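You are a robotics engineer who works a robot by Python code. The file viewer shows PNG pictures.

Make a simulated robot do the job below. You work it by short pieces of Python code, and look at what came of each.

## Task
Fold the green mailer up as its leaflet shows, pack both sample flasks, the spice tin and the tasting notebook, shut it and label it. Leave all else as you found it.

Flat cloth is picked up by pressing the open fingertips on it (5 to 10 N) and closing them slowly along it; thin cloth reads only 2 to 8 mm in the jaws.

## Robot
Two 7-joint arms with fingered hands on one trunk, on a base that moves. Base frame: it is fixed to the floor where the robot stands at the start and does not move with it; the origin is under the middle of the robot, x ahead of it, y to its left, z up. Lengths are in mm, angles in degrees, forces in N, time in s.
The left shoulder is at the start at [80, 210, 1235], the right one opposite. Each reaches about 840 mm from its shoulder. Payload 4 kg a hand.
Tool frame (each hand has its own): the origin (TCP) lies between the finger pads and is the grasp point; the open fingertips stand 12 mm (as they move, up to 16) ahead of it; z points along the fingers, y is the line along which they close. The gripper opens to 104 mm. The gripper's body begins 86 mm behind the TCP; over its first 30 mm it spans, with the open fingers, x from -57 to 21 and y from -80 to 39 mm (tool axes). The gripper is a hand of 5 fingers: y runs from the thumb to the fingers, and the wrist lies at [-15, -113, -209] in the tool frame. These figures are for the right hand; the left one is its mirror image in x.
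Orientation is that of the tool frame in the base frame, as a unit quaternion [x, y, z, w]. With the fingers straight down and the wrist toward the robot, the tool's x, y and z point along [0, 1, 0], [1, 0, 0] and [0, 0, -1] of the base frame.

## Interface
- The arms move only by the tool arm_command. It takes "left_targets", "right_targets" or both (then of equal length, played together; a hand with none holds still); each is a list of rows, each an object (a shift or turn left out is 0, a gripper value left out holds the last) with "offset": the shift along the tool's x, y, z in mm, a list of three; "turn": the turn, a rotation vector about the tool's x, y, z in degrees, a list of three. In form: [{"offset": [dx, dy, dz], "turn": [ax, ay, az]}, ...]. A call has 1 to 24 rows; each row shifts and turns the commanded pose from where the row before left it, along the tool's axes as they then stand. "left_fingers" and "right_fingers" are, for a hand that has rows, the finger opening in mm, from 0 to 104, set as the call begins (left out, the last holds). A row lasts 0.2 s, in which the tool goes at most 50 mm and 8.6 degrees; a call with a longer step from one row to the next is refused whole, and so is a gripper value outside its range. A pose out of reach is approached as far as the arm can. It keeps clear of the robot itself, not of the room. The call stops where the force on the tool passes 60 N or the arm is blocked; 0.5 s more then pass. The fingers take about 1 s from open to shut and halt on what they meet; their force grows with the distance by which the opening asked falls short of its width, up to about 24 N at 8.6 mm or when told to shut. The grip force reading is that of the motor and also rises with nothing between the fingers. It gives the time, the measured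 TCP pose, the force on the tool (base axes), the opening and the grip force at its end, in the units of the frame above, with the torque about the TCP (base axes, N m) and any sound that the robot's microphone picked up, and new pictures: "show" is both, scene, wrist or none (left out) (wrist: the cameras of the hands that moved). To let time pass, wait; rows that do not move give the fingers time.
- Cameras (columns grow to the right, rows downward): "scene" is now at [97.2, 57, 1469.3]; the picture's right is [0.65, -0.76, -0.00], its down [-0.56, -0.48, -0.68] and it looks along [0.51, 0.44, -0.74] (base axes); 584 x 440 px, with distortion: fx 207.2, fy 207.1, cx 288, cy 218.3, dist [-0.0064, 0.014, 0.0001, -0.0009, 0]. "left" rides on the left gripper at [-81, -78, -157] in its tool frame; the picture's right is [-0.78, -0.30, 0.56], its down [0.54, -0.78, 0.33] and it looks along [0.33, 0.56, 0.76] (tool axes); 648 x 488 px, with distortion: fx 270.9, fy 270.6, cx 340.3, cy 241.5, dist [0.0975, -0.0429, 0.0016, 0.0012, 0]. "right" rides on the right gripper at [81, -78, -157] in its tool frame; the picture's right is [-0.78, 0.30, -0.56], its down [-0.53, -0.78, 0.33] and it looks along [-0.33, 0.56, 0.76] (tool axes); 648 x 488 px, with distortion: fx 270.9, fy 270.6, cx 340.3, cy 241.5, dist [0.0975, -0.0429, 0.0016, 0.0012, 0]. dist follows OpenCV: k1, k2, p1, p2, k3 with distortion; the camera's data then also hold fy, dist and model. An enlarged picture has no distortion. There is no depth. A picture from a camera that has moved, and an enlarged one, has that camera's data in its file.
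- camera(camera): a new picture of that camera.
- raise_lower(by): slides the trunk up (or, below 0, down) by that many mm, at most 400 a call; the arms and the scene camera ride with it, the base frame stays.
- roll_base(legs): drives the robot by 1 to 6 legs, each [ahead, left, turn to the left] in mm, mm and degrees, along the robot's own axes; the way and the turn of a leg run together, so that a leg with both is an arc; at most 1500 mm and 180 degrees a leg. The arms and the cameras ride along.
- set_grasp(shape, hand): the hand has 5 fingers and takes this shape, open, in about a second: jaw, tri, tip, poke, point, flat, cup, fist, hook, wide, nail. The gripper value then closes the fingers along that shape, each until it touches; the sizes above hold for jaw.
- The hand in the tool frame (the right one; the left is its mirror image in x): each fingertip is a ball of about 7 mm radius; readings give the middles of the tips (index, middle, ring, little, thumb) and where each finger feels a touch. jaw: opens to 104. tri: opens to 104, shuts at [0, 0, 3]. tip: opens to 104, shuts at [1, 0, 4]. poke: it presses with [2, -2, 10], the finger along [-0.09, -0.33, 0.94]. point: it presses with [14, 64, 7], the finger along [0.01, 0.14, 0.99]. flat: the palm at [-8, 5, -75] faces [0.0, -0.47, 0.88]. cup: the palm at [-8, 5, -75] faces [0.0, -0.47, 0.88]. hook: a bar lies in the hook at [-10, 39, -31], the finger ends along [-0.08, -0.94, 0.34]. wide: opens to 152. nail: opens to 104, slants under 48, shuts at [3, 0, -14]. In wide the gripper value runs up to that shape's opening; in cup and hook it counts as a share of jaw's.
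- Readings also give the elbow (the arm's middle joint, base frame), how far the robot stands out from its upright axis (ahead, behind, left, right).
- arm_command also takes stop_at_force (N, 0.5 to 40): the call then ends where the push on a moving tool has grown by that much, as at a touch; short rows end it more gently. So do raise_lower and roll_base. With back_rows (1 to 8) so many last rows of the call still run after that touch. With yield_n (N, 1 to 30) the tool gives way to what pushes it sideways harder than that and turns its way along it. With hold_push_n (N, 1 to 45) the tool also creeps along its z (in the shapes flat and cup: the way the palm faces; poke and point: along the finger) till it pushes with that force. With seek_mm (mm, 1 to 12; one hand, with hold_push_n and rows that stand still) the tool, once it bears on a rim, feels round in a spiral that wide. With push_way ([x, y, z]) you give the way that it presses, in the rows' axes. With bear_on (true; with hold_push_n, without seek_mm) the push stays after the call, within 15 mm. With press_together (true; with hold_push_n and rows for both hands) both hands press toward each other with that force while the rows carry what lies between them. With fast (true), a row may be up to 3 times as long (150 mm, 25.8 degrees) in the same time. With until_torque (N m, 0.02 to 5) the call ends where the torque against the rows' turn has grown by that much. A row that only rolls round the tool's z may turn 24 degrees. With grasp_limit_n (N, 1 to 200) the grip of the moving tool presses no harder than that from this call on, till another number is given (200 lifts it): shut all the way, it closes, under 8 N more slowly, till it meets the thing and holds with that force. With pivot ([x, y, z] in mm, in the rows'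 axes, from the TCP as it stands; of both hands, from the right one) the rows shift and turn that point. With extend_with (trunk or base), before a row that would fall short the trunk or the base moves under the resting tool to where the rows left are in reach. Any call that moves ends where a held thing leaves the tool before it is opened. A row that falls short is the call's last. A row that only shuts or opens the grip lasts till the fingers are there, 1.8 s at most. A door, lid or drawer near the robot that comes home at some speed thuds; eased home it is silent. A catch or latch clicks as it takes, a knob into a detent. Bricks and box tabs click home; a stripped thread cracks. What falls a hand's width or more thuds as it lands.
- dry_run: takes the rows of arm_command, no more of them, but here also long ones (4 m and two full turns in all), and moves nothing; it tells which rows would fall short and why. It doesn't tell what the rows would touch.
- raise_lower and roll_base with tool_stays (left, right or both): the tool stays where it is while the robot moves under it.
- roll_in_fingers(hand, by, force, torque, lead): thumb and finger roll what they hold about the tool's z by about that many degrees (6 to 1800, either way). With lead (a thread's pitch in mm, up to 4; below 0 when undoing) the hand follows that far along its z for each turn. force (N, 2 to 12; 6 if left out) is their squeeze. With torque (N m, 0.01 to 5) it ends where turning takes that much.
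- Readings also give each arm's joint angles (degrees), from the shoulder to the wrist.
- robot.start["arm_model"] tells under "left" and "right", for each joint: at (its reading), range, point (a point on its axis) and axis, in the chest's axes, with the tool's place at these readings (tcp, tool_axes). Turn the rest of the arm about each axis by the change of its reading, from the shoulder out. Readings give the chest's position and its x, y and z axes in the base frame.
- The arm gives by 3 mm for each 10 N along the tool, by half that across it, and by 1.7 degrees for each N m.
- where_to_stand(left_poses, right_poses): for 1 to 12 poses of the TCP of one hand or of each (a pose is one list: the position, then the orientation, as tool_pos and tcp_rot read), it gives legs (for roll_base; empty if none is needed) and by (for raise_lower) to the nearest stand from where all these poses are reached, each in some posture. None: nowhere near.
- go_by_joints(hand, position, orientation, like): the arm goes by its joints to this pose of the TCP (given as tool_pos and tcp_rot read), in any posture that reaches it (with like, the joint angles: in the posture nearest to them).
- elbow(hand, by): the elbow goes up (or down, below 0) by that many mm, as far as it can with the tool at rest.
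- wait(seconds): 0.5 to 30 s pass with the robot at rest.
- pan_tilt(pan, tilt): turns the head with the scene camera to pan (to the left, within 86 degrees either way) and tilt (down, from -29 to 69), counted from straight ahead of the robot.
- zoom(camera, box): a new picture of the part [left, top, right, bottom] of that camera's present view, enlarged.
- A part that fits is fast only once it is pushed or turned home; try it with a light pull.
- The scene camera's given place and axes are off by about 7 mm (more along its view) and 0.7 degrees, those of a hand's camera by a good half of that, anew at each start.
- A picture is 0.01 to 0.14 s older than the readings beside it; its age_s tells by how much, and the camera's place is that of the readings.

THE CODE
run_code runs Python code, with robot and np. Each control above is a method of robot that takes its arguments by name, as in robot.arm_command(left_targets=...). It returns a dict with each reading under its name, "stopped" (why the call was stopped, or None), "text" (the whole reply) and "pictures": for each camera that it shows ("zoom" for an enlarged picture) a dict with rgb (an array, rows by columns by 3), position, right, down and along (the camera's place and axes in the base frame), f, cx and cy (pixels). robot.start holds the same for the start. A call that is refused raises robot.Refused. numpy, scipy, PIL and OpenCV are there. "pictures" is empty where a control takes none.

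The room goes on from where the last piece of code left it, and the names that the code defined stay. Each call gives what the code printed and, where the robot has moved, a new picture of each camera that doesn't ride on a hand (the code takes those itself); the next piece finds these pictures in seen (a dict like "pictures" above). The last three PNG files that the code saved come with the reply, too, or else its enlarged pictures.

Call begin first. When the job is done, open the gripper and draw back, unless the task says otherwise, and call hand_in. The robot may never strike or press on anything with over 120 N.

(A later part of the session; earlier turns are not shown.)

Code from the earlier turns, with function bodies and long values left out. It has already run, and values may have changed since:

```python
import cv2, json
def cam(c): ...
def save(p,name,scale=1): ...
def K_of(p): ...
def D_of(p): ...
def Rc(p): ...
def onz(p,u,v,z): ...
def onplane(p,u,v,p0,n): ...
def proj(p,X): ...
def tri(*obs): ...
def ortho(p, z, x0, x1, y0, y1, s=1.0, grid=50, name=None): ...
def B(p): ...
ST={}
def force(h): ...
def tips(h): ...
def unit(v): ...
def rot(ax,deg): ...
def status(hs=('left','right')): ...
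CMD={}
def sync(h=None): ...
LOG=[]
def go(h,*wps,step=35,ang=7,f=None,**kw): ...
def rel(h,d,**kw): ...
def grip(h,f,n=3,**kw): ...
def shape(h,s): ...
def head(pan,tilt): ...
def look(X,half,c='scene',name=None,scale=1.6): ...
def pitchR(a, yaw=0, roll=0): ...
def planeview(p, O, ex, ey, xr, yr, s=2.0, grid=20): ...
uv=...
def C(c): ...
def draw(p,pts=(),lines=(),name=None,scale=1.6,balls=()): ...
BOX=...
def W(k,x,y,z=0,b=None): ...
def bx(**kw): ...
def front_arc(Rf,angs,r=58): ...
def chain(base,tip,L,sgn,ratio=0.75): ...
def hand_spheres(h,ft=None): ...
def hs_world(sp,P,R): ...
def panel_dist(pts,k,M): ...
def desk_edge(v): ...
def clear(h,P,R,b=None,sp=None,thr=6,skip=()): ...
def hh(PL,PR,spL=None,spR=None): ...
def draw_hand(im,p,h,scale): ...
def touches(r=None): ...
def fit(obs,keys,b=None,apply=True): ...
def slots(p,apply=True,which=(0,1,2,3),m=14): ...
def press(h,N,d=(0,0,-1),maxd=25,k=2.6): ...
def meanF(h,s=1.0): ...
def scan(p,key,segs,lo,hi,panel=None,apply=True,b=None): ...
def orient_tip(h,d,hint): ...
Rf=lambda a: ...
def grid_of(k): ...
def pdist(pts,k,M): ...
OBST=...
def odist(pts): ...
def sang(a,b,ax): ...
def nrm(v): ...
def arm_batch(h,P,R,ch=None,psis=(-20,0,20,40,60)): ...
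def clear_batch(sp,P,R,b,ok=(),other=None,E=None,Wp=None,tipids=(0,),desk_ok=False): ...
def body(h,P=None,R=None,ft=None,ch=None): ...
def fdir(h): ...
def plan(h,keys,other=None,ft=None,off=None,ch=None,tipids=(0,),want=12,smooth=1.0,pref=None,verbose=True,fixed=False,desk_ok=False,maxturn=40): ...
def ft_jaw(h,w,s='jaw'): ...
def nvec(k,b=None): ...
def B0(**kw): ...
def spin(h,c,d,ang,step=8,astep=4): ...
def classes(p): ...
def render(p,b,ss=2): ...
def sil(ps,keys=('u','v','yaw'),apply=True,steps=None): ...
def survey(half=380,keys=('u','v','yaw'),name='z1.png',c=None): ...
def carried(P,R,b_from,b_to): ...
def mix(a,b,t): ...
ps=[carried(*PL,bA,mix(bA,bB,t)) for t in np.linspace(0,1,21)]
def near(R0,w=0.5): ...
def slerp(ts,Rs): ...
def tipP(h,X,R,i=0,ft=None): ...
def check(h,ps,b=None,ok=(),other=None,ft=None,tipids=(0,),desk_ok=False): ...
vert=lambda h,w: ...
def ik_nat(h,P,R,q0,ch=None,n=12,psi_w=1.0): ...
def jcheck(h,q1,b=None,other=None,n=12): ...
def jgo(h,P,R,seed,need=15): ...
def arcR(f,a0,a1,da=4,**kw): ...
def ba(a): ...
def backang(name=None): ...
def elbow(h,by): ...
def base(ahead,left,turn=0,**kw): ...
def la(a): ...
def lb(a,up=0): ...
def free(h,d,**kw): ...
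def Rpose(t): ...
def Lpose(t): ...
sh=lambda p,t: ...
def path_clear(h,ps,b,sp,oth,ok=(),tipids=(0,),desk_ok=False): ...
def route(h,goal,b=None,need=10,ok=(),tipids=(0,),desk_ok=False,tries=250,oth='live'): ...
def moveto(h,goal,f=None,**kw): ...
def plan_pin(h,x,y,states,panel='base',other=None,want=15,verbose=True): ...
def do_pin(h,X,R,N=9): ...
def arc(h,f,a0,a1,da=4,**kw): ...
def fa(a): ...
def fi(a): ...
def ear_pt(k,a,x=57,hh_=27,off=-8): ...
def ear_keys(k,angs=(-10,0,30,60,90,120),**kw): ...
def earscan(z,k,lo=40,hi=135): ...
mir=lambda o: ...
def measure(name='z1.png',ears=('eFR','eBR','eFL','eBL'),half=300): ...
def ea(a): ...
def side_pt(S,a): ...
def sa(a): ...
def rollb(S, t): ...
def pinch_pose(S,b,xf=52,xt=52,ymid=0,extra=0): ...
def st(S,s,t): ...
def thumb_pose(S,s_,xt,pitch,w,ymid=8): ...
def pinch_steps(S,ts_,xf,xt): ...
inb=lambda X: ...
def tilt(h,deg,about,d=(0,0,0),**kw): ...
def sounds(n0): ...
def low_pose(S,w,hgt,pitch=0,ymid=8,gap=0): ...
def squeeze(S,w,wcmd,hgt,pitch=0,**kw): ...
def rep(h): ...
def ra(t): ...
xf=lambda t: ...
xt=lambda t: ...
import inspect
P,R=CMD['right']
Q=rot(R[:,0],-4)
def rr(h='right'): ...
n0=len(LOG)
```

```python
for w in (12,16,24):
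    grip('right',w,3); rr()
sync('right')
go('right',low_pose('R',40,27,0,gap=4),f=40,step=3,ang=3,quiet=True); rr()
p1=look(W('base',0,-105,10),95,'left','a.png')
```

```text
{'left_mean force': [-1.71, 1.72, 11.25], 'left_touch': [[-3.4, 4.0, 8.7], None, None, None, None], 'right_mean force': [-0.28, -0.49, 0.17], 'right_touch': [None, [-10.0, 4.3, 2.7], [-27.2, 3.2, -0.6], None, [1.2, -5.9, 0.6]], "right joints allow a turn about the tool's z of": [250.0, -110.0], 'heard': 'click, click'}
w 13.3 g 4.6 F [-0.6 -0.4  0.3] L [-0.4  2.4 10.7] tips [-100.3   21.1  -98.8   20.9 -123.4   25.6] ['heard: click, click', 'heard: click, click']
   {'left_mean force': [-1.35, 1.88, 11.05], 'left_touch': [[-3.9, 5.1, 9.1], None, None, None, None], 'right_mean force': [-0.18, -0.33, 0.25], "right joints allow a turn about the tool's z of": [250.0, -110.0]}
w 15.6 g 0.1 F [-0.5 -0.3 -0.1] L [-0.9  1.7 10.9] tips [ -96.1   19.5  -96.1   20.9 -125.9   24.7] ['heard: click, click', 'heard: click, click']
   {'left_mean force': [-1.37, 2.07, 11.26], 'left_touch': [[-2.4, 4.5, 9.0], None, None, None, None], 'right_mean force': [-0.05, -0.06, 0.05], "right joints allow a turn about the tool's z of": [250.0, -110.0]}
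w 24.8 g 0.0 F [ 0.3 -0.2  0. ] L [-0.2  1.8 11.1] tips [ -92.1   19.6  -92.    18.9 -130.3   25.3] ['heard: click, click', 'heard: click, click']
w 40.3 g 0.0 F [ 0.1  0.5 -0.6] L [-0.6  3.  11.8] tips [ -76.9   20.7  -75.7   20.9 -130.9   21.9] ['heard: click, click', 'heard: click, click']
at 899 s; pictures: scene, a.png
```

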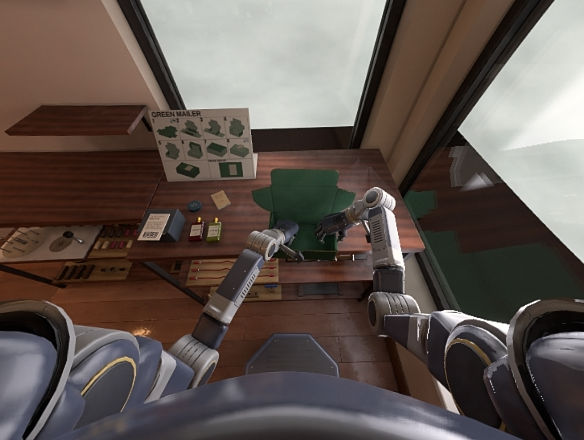

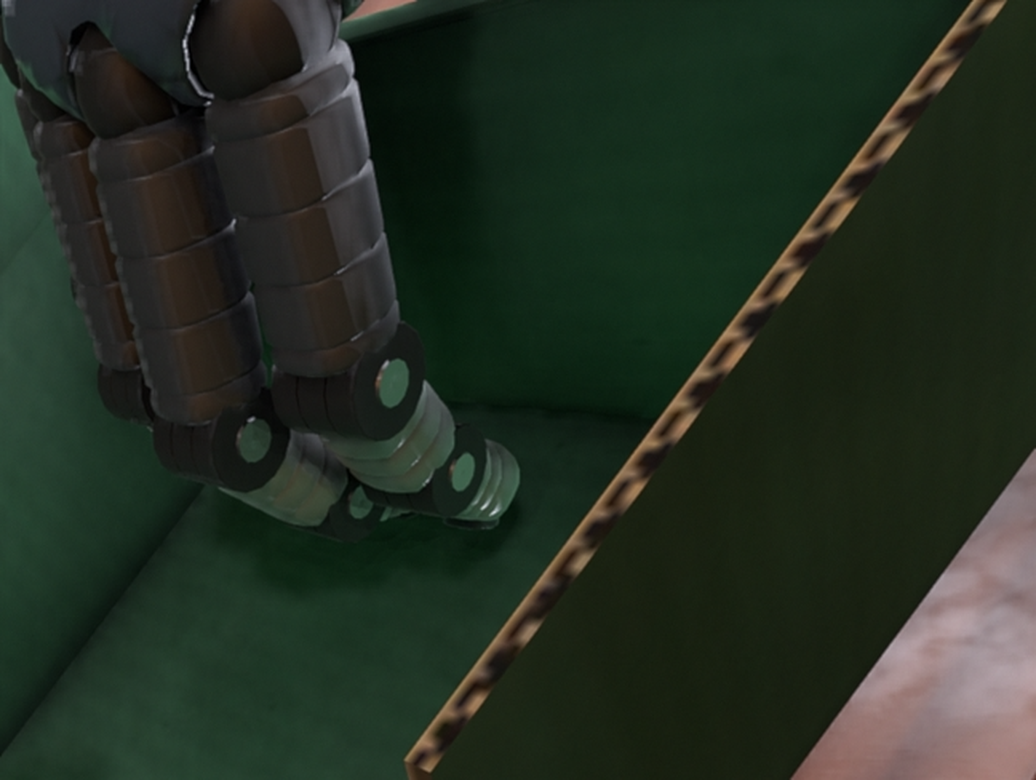

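```python
BOX.update(sR=90,b1R=90,b2R=90)
go('right',low_pose('R',14,32,0,gap=-2),f=14,step=3,ang=3,quiet=True); rr()
grip('right',0,4,grasp_limit_n=12); rr()
free('left',(0,0,12)); 
rel('left',(0,10,95),quiet=True); status()
```

```text
w 13.2 g 2.8 F [-0.4 -2.7  0. ] L [-1.1  3.5 10.7] tips [ -99.3   25.6  -98.9   25.4 -123.    27.4] ['heard: click, click', 'heard: click, click']
   {'left_mean force': [-1.82, 2.82, 11.6], 'left_touch': [[-3.2, 7.3, 10.0], None, None, None, None], 'right_mean force': [0.39, -2.31, 1.04], 'right_touch': [[6.5, 6.3, 3.0], [-9.3, 5.6, 3.3], [-27.5, 4.4, 0.3], None, [0.7, -3.3, 1.4]], "right joints allow a turn about the tool's z of": [260.0, -110.0], 'stopped in row 1 (right hand)': 'the held thing left the tool; the commanded pose is now the measured one'}
  STOPPED: stopped in row 1 (right hand): the held thing left the tool; the commanded pose is now the measured one
w 10.4 g 12.1 F [ 0.8 -1.   0.6] L [-0.4  1.1  3.7] tips [ -99.    25.2  -97.8   25.  -117.2   26.8] ['heard: click, click', 'heard: click, click']
L p [574.2 110.7 978.8] z [0.15, -0.08, -0.99] y [0.86, -0.49, 0.17] F [-0.7  0.2 -0.8] w 0.0 g 0.0 poke q [-7, 12, -18, 102, 6, -66, -3] elb [ 207.  317. 1028.]
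R p [565.6 -49.3 888.6] z [-0.0, -0.01, -1.0] y [0.04, 1.0, -0.01] F [-1.2  0.  -0.2] w 10.9 g 11.6 jaw q [11, 26, -4, 69, 39, -97, -90] elb [ 279. -130. 1049.]
at 904 s; pictures: scene
```

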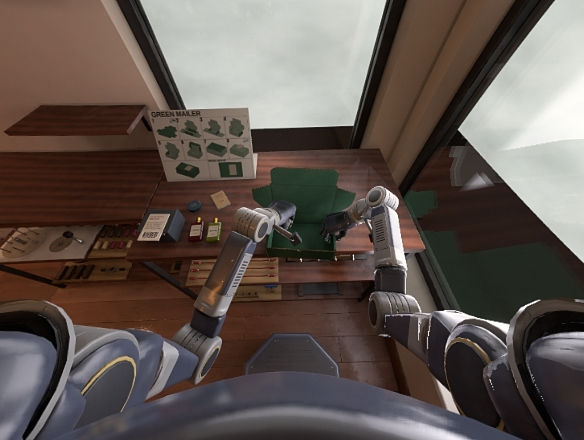

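```python
p=look(W('base',0,0,60),200,'scene','a.png')
p1=look(W('base',0,-80,20),130,'left','b.png')
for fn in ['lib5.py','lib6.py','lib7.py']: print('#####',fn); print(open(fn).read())
```

```text
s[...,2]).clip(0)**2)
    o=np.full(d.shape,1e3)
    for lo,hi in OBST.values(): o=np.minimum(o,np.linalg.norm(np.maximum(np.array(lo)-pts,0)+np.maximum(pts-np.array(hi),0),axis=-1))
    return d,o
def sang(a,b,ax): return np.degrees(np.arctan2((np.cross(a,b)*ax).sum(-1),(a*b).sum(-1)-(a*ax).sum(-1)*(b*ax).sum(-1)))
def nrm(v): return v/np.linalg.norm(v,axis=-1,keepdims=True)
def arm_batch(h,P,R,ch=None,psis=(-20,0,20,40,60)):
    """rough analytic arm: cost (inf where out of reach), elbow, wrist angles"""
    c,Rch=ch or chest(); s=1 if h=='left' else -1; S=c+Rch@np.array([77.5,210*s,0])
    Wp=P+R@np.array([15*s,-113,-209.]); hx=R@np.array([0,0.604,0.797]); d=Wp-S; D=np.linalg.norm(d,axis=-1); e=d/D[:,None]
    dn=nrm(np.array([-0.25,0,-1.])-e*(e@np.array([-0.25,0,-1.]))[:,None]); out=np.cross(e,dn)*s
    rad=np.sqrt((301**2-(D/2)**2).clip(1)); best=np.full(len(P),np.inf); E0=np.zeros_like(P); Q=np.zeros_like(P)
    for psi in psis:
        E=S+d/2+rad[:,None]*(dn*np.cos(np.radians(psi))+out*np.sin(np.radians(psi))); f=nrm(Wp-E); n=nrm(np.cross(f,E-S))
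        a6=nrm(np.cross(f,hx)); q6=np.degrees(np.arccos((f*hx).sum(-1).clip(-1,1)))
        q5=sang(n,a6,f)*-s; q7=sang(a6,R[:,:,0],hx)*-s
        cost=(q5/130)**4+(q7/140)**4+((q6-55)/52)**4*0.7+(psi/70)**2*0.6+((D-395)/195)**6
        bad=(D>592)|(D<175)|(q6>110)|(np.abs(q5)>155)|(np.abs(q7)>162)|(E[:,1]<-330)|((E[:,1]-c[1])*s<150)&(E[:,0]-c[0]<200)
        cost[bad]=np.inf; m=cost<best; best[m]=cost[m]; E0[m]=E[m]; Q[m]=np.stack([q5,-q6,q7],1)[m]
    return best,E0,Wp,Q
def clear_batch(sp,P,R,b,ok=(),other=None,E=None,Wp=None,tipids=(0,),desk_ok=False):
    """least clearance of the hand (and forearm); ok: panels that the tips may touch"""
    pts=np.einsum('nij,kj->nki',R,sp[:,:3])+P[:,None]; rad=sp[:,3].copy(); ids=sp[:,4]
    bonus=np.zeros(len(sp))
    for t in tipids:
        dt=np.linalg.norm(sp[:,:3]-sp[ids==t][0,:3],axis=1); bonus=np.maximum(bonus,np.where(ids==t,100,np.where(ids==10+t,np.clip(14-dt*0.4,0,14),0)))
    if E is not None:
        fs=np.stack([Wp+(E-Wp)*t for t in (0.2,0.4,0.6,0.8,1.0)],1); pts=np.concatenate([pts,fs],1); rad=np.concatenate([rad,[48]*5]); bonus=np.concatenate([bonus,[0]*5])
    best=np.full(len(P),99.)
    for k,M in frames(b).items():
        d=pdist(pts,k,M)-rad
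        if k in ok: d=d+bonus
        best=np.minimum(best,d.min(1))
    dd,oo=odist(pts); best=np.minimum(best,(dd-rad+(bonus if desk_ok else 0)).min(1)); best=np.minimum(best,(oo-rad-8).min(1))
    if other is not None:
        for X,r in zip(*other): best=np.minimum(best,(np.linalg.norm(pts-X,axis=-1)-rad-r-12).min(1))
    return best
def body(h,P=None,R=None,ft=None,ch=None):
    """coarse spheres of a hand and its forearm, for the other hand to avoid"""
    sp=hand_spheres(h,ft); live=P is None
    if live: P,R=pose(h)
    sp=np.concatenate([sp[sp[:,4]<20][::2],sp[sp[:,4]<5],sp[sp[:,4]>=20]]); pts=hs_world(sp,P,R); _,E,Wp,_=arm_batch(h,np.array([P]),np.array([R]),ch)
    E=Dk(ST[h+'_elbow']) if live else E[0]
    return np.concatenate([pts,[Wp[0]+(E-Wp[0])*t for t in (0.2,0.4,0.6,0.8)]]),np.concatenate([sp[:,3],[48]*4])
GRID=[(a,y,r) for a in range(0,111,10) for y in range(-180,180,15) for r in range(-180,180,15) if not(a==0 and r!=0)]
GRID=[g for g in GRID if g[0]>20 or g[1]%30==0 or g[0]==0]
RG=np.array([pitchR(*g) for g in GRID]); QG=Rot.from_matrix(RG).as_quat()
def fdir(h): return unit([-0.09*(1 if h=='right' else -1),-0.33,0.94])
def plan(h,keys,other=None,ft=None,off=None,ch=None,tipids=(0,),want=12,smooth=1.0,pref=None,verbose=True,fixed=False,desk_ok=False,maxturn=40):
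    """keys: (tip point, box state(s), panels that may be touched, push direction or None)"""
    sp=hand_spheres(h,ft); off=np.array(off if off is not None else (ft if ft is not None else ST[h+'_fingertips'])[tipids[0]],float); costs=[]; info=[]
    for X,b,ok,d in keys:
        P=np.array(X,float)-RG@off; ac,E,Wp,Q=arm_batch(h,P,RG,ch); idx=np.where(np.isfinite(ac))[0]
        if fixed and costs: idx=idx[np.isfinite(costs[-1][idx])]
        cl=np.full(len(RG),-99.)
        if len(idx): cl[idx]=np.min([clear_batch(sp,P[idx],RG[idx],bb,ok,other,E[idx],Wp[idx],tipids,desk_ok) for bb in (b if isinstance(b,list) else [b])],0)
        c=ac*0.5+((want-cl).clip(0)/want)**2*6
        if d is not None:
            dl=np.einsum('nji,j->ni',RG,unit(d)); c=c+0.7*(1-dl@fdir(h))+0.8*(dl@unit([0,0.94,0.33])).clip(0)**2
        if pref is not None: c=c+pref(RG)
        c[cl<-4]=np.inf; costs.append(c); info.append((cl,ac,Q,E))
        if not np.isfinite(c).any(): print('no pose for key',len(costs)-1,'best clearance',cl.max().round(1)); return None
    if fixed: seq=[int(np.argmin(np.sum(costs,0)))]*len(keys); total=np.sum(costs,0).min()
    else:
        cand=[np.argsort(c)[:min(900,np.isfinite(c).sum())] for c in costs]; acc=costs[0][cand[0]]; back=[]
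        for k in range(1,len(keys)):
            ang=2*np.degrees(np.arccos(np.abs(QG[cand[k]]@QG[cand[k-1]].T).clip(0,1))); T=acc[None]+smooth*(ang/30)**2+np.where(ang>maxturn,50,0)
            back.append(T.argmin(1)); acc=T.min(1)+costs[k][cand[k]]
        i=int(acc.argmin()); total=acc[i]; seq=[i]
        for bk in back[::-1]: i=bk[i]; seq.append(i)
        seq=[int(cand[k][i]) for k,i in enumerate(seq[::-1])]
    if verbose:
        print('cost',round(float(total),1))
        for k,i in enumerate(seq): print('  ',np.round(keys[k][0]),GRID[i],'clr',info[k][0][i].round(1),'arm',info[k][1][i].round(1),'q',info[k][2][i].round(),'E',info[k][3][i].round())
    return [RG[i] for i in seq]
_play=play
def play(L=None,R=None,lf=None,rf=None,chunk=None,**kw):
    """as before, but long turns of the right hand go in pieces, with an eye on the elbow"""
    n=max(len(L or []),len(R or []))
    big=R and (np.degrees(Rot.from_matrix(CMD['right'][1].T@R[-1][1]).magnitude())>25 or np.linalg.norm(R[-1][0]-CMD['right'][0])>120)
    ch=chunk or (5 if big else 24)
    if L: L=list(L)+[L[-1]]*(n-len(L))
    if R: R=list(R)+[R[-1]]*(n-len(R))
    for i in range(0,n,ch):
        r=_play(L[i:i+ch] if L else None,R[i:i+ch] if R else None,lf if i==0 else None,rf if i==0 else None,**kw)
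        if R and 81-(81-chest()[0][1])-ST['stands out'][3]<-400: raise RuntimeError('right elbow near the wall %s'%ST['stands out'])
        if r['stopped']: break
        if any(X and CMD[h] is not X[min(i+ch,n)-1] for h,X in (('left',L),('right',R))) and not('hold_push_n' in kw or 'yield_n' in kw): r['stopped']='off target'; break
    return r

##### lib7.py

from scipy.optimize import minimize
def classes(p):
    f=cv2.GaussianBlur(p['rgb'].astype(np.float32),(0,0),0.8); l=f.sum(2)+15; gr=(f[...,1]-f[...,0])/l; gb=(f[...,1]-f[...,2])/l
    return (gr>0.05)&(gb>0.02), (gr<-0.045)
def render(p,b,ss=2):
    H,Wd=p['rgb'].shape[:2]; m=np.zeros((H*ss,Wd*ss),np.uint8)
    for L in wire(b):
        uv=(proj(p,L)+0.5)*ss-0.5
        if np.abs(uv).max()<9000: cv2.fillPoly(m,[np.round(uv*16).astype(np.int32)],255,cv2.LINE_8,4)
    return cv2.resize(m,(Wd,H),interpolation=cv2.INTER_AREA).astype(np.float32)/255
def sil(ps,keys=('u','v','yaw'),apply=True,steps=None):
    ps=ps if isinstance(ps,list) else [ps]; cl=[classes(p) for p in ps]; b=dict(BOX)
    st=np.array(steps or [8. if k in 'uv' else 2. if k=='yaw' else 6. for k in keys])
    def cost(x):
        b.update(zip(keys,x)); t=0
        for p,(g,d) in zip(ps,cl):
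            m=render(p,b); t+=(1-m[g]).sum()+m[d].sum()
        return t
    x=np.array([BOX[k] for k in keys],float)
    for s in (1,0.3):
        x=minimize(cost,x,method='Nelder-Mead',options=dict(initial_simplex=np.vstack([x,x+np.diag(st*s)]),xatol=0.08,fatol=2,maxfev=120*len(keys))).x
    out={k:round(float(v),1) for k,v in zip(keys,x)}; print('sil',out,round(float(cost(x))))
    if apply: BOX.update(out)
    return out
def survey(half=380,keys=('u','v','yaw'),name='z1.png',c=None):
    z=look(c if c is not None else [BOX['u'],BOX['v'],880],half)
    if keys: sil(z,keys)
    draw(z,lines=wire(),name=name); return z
at 904 s; pictures: a.png, b.png
```

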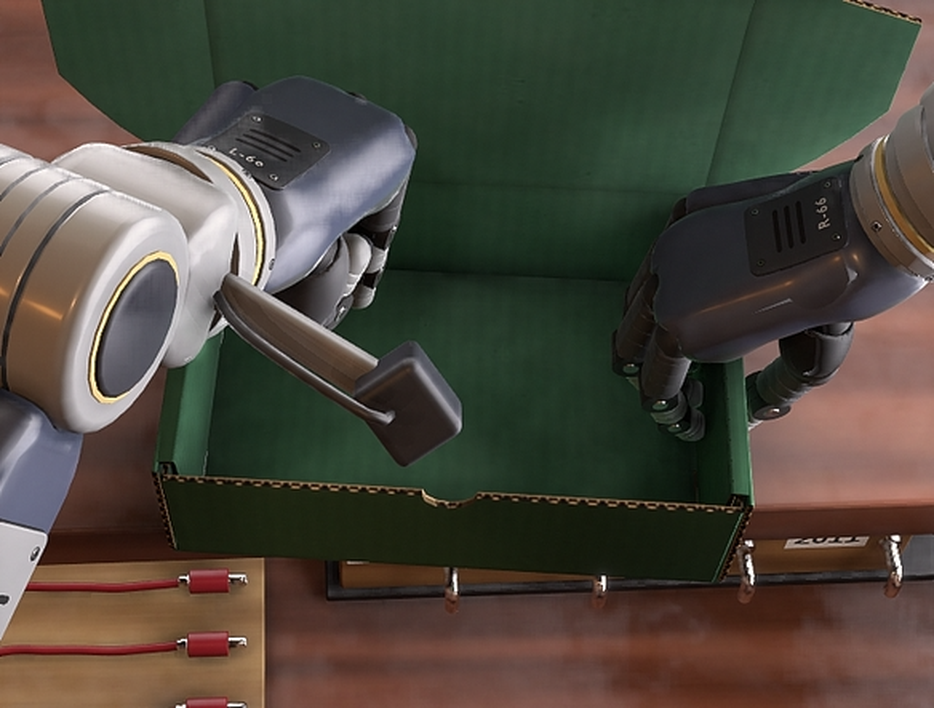

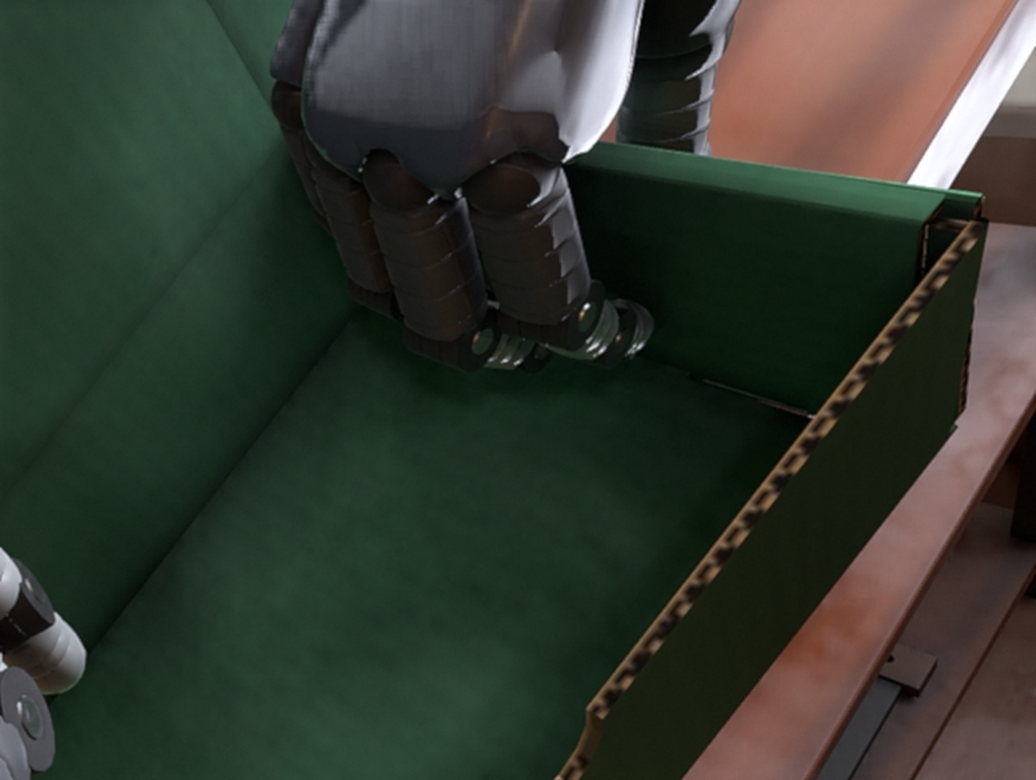

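```python
P,R=CMD['right']; c=np.array([BOX['u'],BOX['v']+4,P[2]]); Q=rot([0,0,1],3.0)
goal=(c+np.array([56,20,1.0])+Q@(P-c),Q@R)
go('right',goal,step=7,ang=2,quiet=True); rr()
BOX.update(u=BOX['u']+56,v=BOX['v']+24,yaw=BOX['yaw']+3)
rel('right',(0,0,-1.0),step=2,quiet=True)
grip('right',30,4); sync('right'); rel('right',(0,2,90),step=15,quiet=True); status()
z=survey(260)
```

```text
w 10.6 g 12.4 F [-0.8  0.4  0.2] L [-0.1  0.   1. ] tips [-77.7  25.7 -76.8  24.8 -96.7  26.5] ['heard: click, click', 'heard: click, click']
   {'left_mean force': [0.03, 0.04, -0.21], 'right_mean force': [0.07, 0.11, 0.08], "right joints allow a turn about the tool's z of": [150.0, -40.0]}
L p [573.7 110.6 979.3] z [0.15, -0.08, -0.99] y [0.86, -0.49, 0.17] F [ 0.3 -0.5  0.6] w 0.0 g 0.1 poke q [-7, 12, -18, 102, 6, -66, -4] elb [ 207.  317. 1028.]
R p [626.3 -29.1 979. ] z [-0.0, -0.01, -1.0] y [-0.01, 1.0, -0.01] F [-0.7 -0.4 -0.7] w 27.9 g 0.1 jaw q [7, 43, -4, 62, 41, -104, -84] elb [ 355. -130. 1093.]
sil {'u': 640.2, 'v': 85.3, 'yaw': -1.1} 8252
at 911 s; pictures: scene, z1.png
```

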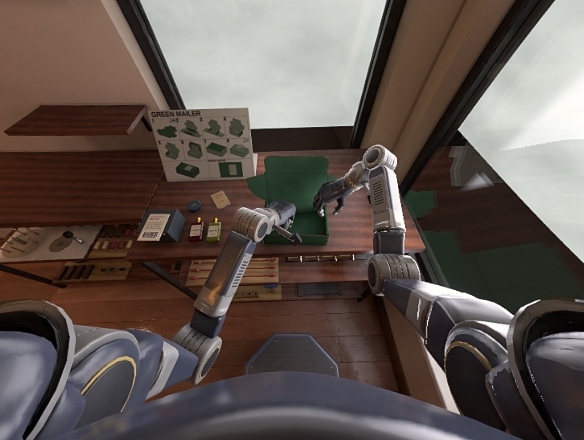

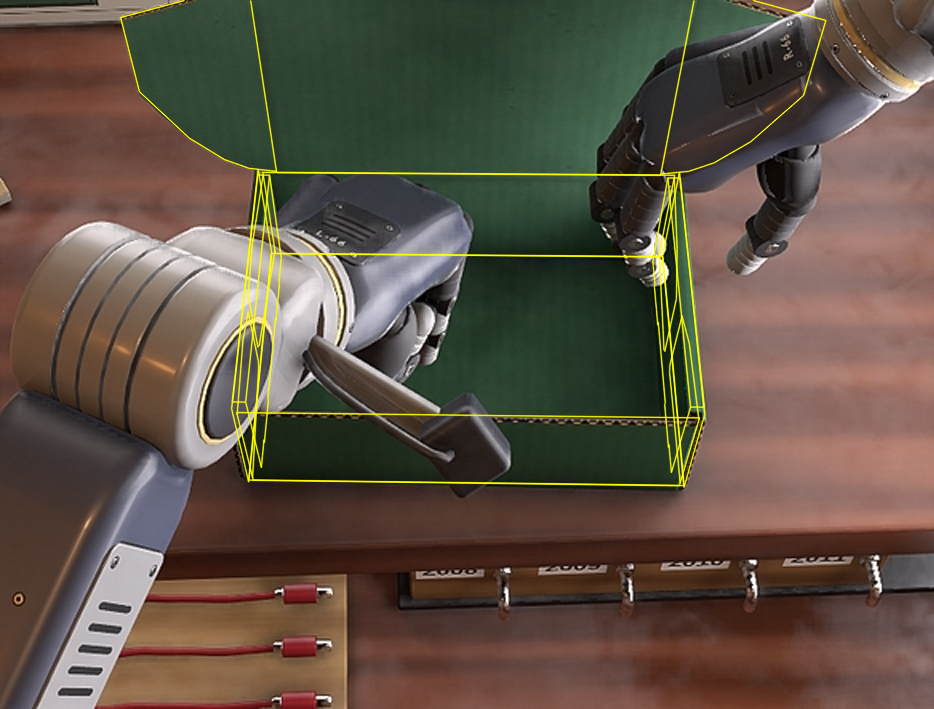

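```python
go('right',(np.array([590,-120,1010.]),pitchR(10,60,0)),(np.array([560,-150,1010.]),pitchR(15,35,0)),quiet=True)
go('left',(np.array([520,200,1010.]),pitchR(15,-20,0)),quiet=True); status()
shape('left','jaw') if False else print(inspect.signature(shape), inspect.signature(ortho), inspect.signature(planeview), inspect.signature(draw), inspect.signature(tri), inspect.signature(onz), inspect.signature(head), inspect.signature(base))
z=look([680,480,870],170,'scene','a.png')
z2=look([930,480,980],240,'scene','b.png')
print(OBST)
```

```text
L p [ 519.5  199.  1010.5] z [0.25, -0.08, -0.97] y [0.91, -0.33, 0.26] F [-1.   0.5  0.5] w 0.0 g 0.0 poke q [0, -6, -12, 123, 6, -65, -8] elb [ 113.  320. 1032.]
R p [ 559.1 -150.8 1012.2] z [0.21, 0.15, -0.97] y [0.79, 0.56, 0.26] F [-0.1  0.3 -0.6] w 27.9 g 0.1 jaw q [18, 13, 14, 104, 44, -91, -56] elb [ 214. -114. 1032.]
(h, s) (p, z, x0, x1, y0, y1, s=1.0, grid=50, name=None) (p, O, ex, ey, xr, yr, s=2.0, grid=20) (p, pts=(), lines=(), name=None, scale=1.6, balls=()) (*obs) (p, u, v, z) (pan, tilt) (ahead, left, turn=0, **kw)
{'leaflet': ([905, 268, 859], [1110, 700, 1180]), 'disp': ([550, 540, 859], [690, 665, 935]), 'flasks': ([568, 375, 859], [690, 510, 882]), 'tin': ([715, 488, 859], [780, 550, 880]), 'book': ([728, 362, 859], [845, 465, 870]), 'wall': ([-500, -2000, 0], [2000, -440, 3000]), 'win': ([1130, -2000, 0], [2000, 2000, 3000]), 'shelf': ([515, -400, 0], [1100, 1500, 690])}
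at 916 s; pictures: scene, a.png, b.png
```

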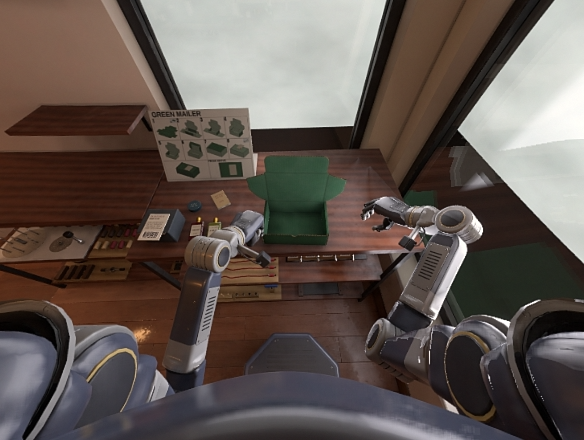

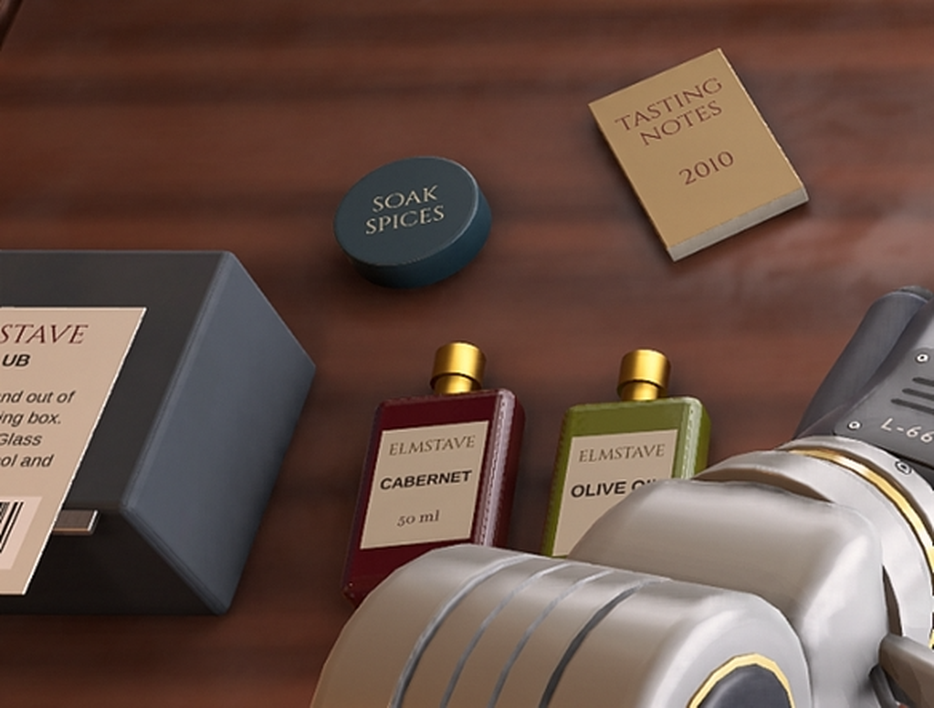

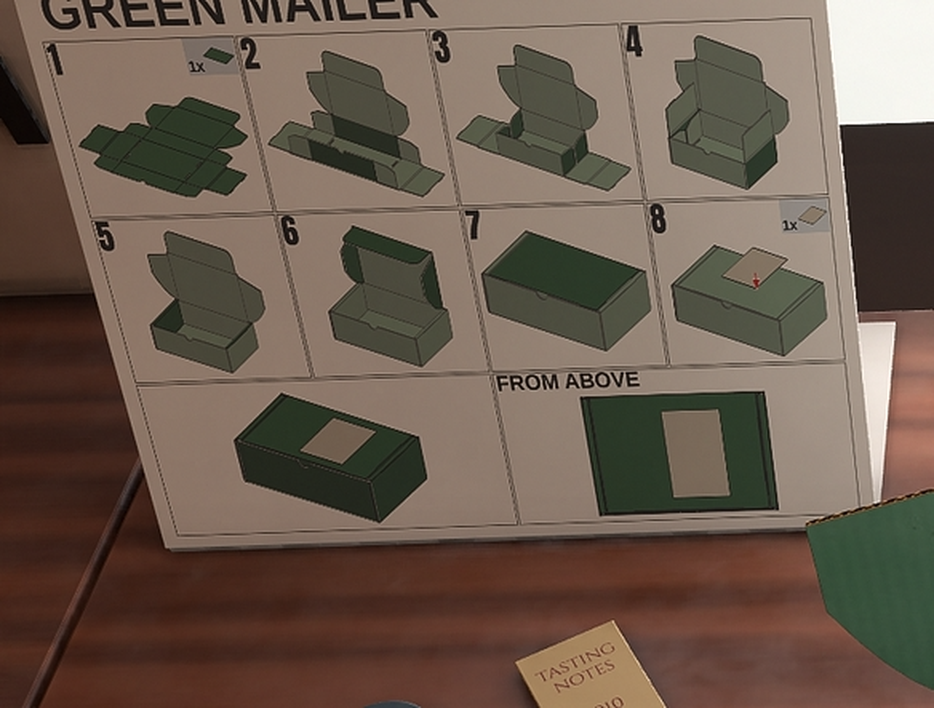

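```python
z3=look([600,600,930],90,'scene','a.png')
X=np.array(z2['position'])
def ray(p,c,r,s=1.6):
    u=((c+0.5)/s-0.5-p['cx'])/p['f']; v=((r+0.5)/s-0.5-p['cy'])/p['f']; return unit(p['along']+u*p['right']+v*p['down'])
d=ray(z2,680,452); Xl=X+d*((935-X[0])/d[0]); print(Xl)
z4=look(Xl,85,'scene','b.png')
d=ray(z2,335,455); Xl2=X+d*((935-X[0])/d[0])
z5=look(Xl2,85,'scene','c.png')
```

```text
[935.  382.5 905.8]
at 916 s; pictures: a.png, b.png, c.png
```

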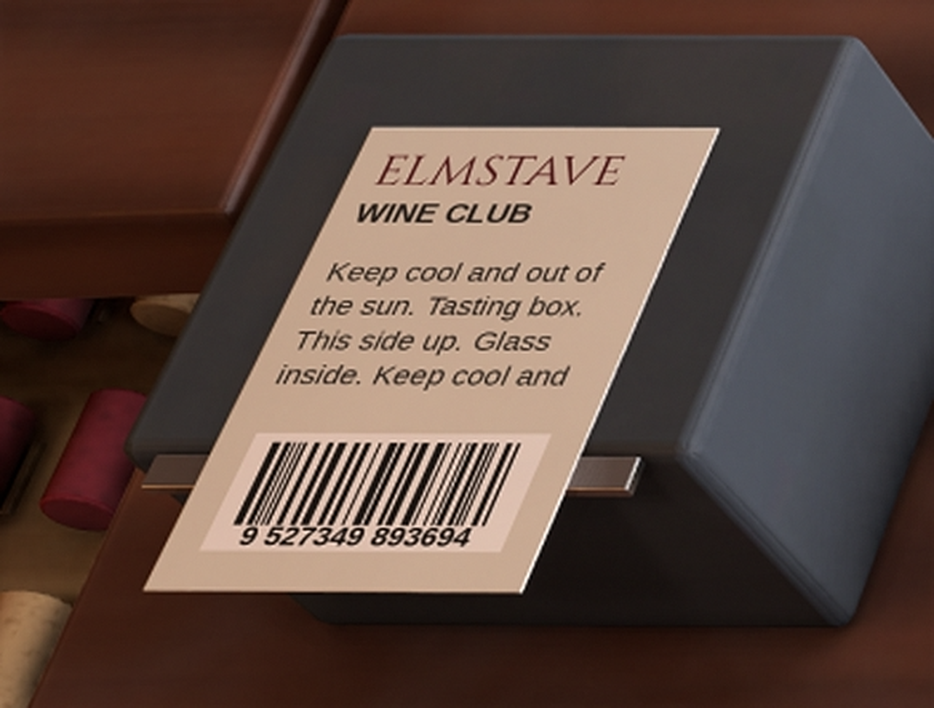

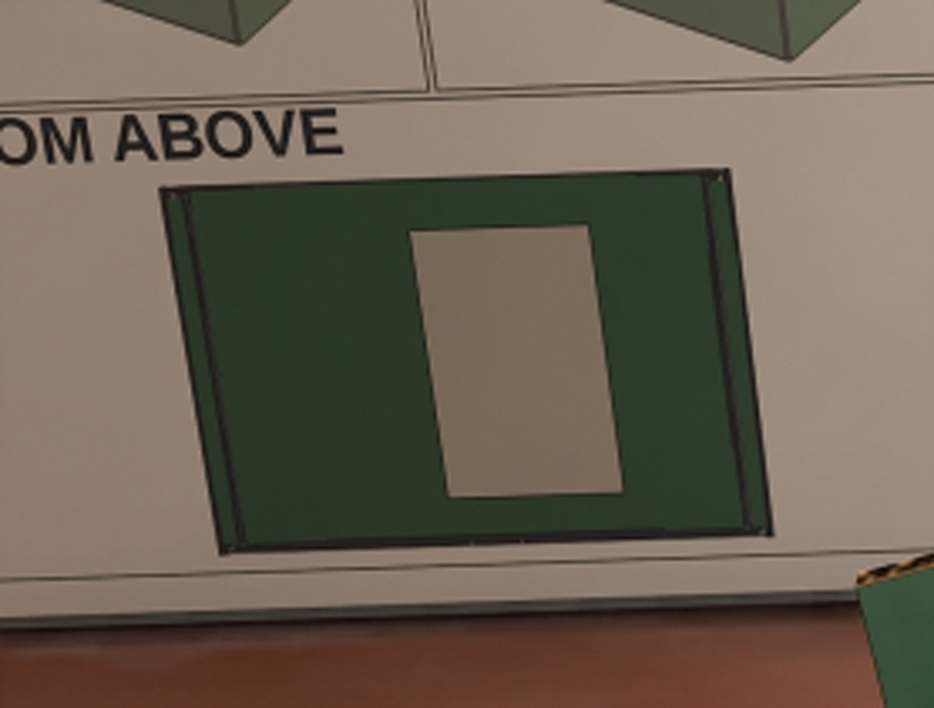

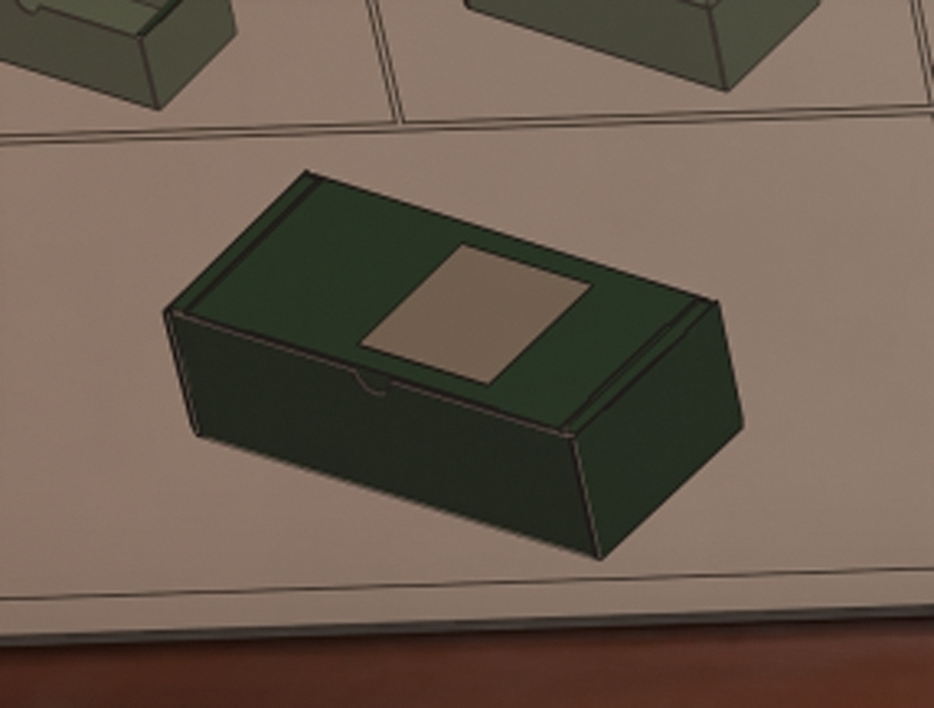

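```python
src=np.float32([[160,187],[730,168],[773,535],[220,554]]); dst=np.float32([[78.5,119],[78.5,-119],[-78.5,-119],[-78.5,119]])
Hm=cv2.getPerspectiveTransform(src,dst); lab=cv2.perspectiveTransform(np.float32([[[410,231],[588,225],[623,492],[449,497]]]),Hm)[0]; print(lab.round(1), lab.mean(0))
shape('left','jaw')
go('left',(np.array([560,330,1020.]),pitchR(10,0,0)),(np.array([610,450,1010.]),pitchR(5,0,0)),f=80,quiet=True); status()
pl=cam('left') if 'cam' in globals() else None
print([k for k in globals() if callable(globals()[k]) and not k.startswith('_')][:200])
```

```text
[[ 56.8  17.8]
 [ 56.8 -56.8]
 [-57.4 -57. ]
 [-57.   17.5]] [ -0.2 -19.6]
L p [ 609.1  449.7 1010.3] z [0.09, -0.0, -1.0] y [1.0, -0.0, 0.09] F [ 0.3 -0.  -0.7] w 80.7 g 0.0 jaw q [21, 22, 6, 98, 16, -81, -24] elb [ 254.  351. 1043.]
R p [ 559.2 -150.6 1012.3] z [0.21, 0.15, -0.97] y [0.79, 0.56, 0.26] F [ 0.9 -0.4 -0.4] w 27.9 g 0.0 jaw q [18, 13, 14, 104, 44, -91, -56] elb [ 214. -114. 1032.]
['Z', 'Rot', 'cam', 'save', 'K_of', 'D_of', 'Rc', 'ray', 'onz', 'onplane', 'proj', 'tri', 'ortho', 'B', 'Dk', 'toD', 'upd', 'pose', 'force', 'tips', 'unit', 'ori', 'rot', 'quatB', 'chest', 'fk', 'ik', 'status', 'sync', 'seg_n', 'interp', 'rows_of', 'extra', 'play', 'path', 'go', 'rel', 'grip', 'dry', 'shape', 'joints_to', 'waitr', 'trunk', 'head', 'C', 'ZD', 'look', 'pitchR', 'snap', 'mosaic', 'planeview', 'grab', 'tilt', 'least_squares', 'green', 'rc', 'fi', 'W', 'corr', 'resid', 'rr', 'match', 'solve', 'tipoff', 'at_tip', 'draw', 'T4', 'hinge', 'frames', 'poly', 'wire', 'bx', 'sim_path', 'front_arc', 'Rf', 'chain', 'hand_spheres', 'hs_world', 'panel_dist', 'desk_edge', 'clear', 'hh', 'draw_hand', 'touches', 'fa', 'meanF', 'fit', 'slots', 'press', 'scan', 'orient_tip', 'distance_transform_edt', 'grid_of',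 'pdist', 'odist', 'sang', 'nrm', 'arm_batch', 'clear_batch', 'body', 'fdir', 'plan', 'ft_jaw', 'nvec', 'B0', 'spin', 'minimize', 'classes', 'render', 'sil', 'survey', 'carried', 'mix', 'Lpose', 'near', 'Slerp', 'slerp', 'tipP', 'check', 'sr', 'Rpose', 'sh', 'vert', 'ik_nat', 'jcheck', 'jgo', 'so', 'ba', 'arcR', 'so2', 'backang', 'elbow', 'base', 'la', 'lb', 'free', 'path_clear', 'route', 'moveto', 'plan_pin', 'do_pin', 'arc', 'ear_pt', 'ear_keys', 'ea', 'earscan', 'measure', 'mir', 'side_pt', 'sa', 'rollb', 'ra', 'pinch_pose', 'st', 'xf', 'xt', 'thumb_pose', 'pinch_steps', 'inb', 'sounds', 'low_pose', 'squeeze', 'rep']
at 919 s; pictures: scene
```

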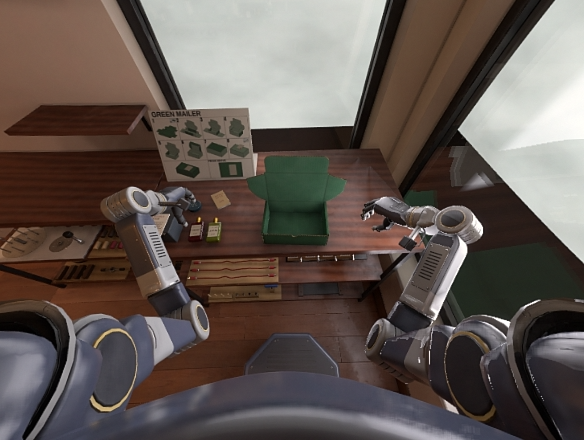

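```python
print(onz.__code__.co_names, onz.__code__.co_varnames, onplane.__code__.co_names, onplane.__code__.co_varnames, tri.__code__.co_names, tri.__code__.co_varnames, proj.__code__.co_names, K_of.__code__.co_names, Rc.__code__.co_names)
rayS=ray
def ray(p,u,v):
    xy=cv2.undistortPoints(np.array([[[u,v]]],np.float64),K_of(p),D_of(p))[0,0]
    return unit(p['along']+xy[0]*p['right']+xy[1]*p['down'])
pl=C('left'); X=np.array([640,470,880.]); uv=proj(pl,X)[0]; print(uv, onz(pl,*uv,880))
ps=C('scene'); print(tri((pl,*uv),(ps,*proj(ps,X)[0])))
save(pl,'a.png',1.6)
ortho(pl,881,540,860,350,600,3,20,'b.png');
```

```text
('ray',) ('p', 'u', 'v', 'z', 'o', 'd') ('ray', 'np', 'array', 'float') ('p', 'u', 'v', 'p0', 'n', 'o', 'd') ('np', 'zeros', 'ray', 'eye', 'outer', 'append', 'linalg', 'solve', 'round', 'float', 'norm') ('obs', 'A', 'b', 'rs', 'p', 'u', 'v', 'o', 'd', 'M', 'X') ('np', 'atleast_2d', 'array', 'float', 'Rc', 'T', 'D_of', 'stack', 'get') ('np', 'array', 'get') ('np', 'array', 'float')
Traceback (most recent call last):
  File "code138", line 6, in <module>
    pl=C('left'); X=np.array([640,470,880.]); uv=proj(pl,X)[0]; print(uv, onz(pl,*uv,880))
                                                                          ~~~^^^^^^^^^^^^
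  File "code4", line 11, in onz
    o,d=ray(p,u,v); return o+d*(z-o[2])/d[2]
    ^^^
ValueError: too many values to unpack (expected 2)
at 919 s; pictures: none, as the robot has not moved
```

```python
def ray(p,u,v):
    xy=cv2.undistortPoints(np.array([[[u,v]]],np.float64),K_of(p),D_of(p))[0,0]
    return np.array(p['position'],float),unit(p['along']+xy[0]*p['right']+xy[1]*p['down'])
pl=C('left'); X=np.array([640,470,880.]); uv=proj(pl,X)[0]; print(uv, onz(pl,*uv,880))
ps=C('scene'); print(tri((pl,*uv),(ps,*proj(ps,X)[0])))
save(pl,'a.png',1.6)
ortho(pl,881,540,860,350,600,3,20,'b.png');
zs=look([700,460,870],160,'scene'); ortho(zs,881,540,860,350,600,3,20,'c.png');
```

```text
[385.8 309.1] [640. 470. 880.]
(array([640.1, 470.1, 879.7]), [0.0, 0.0])
at 919 s; pictures: a.png, b.png, c.png
```

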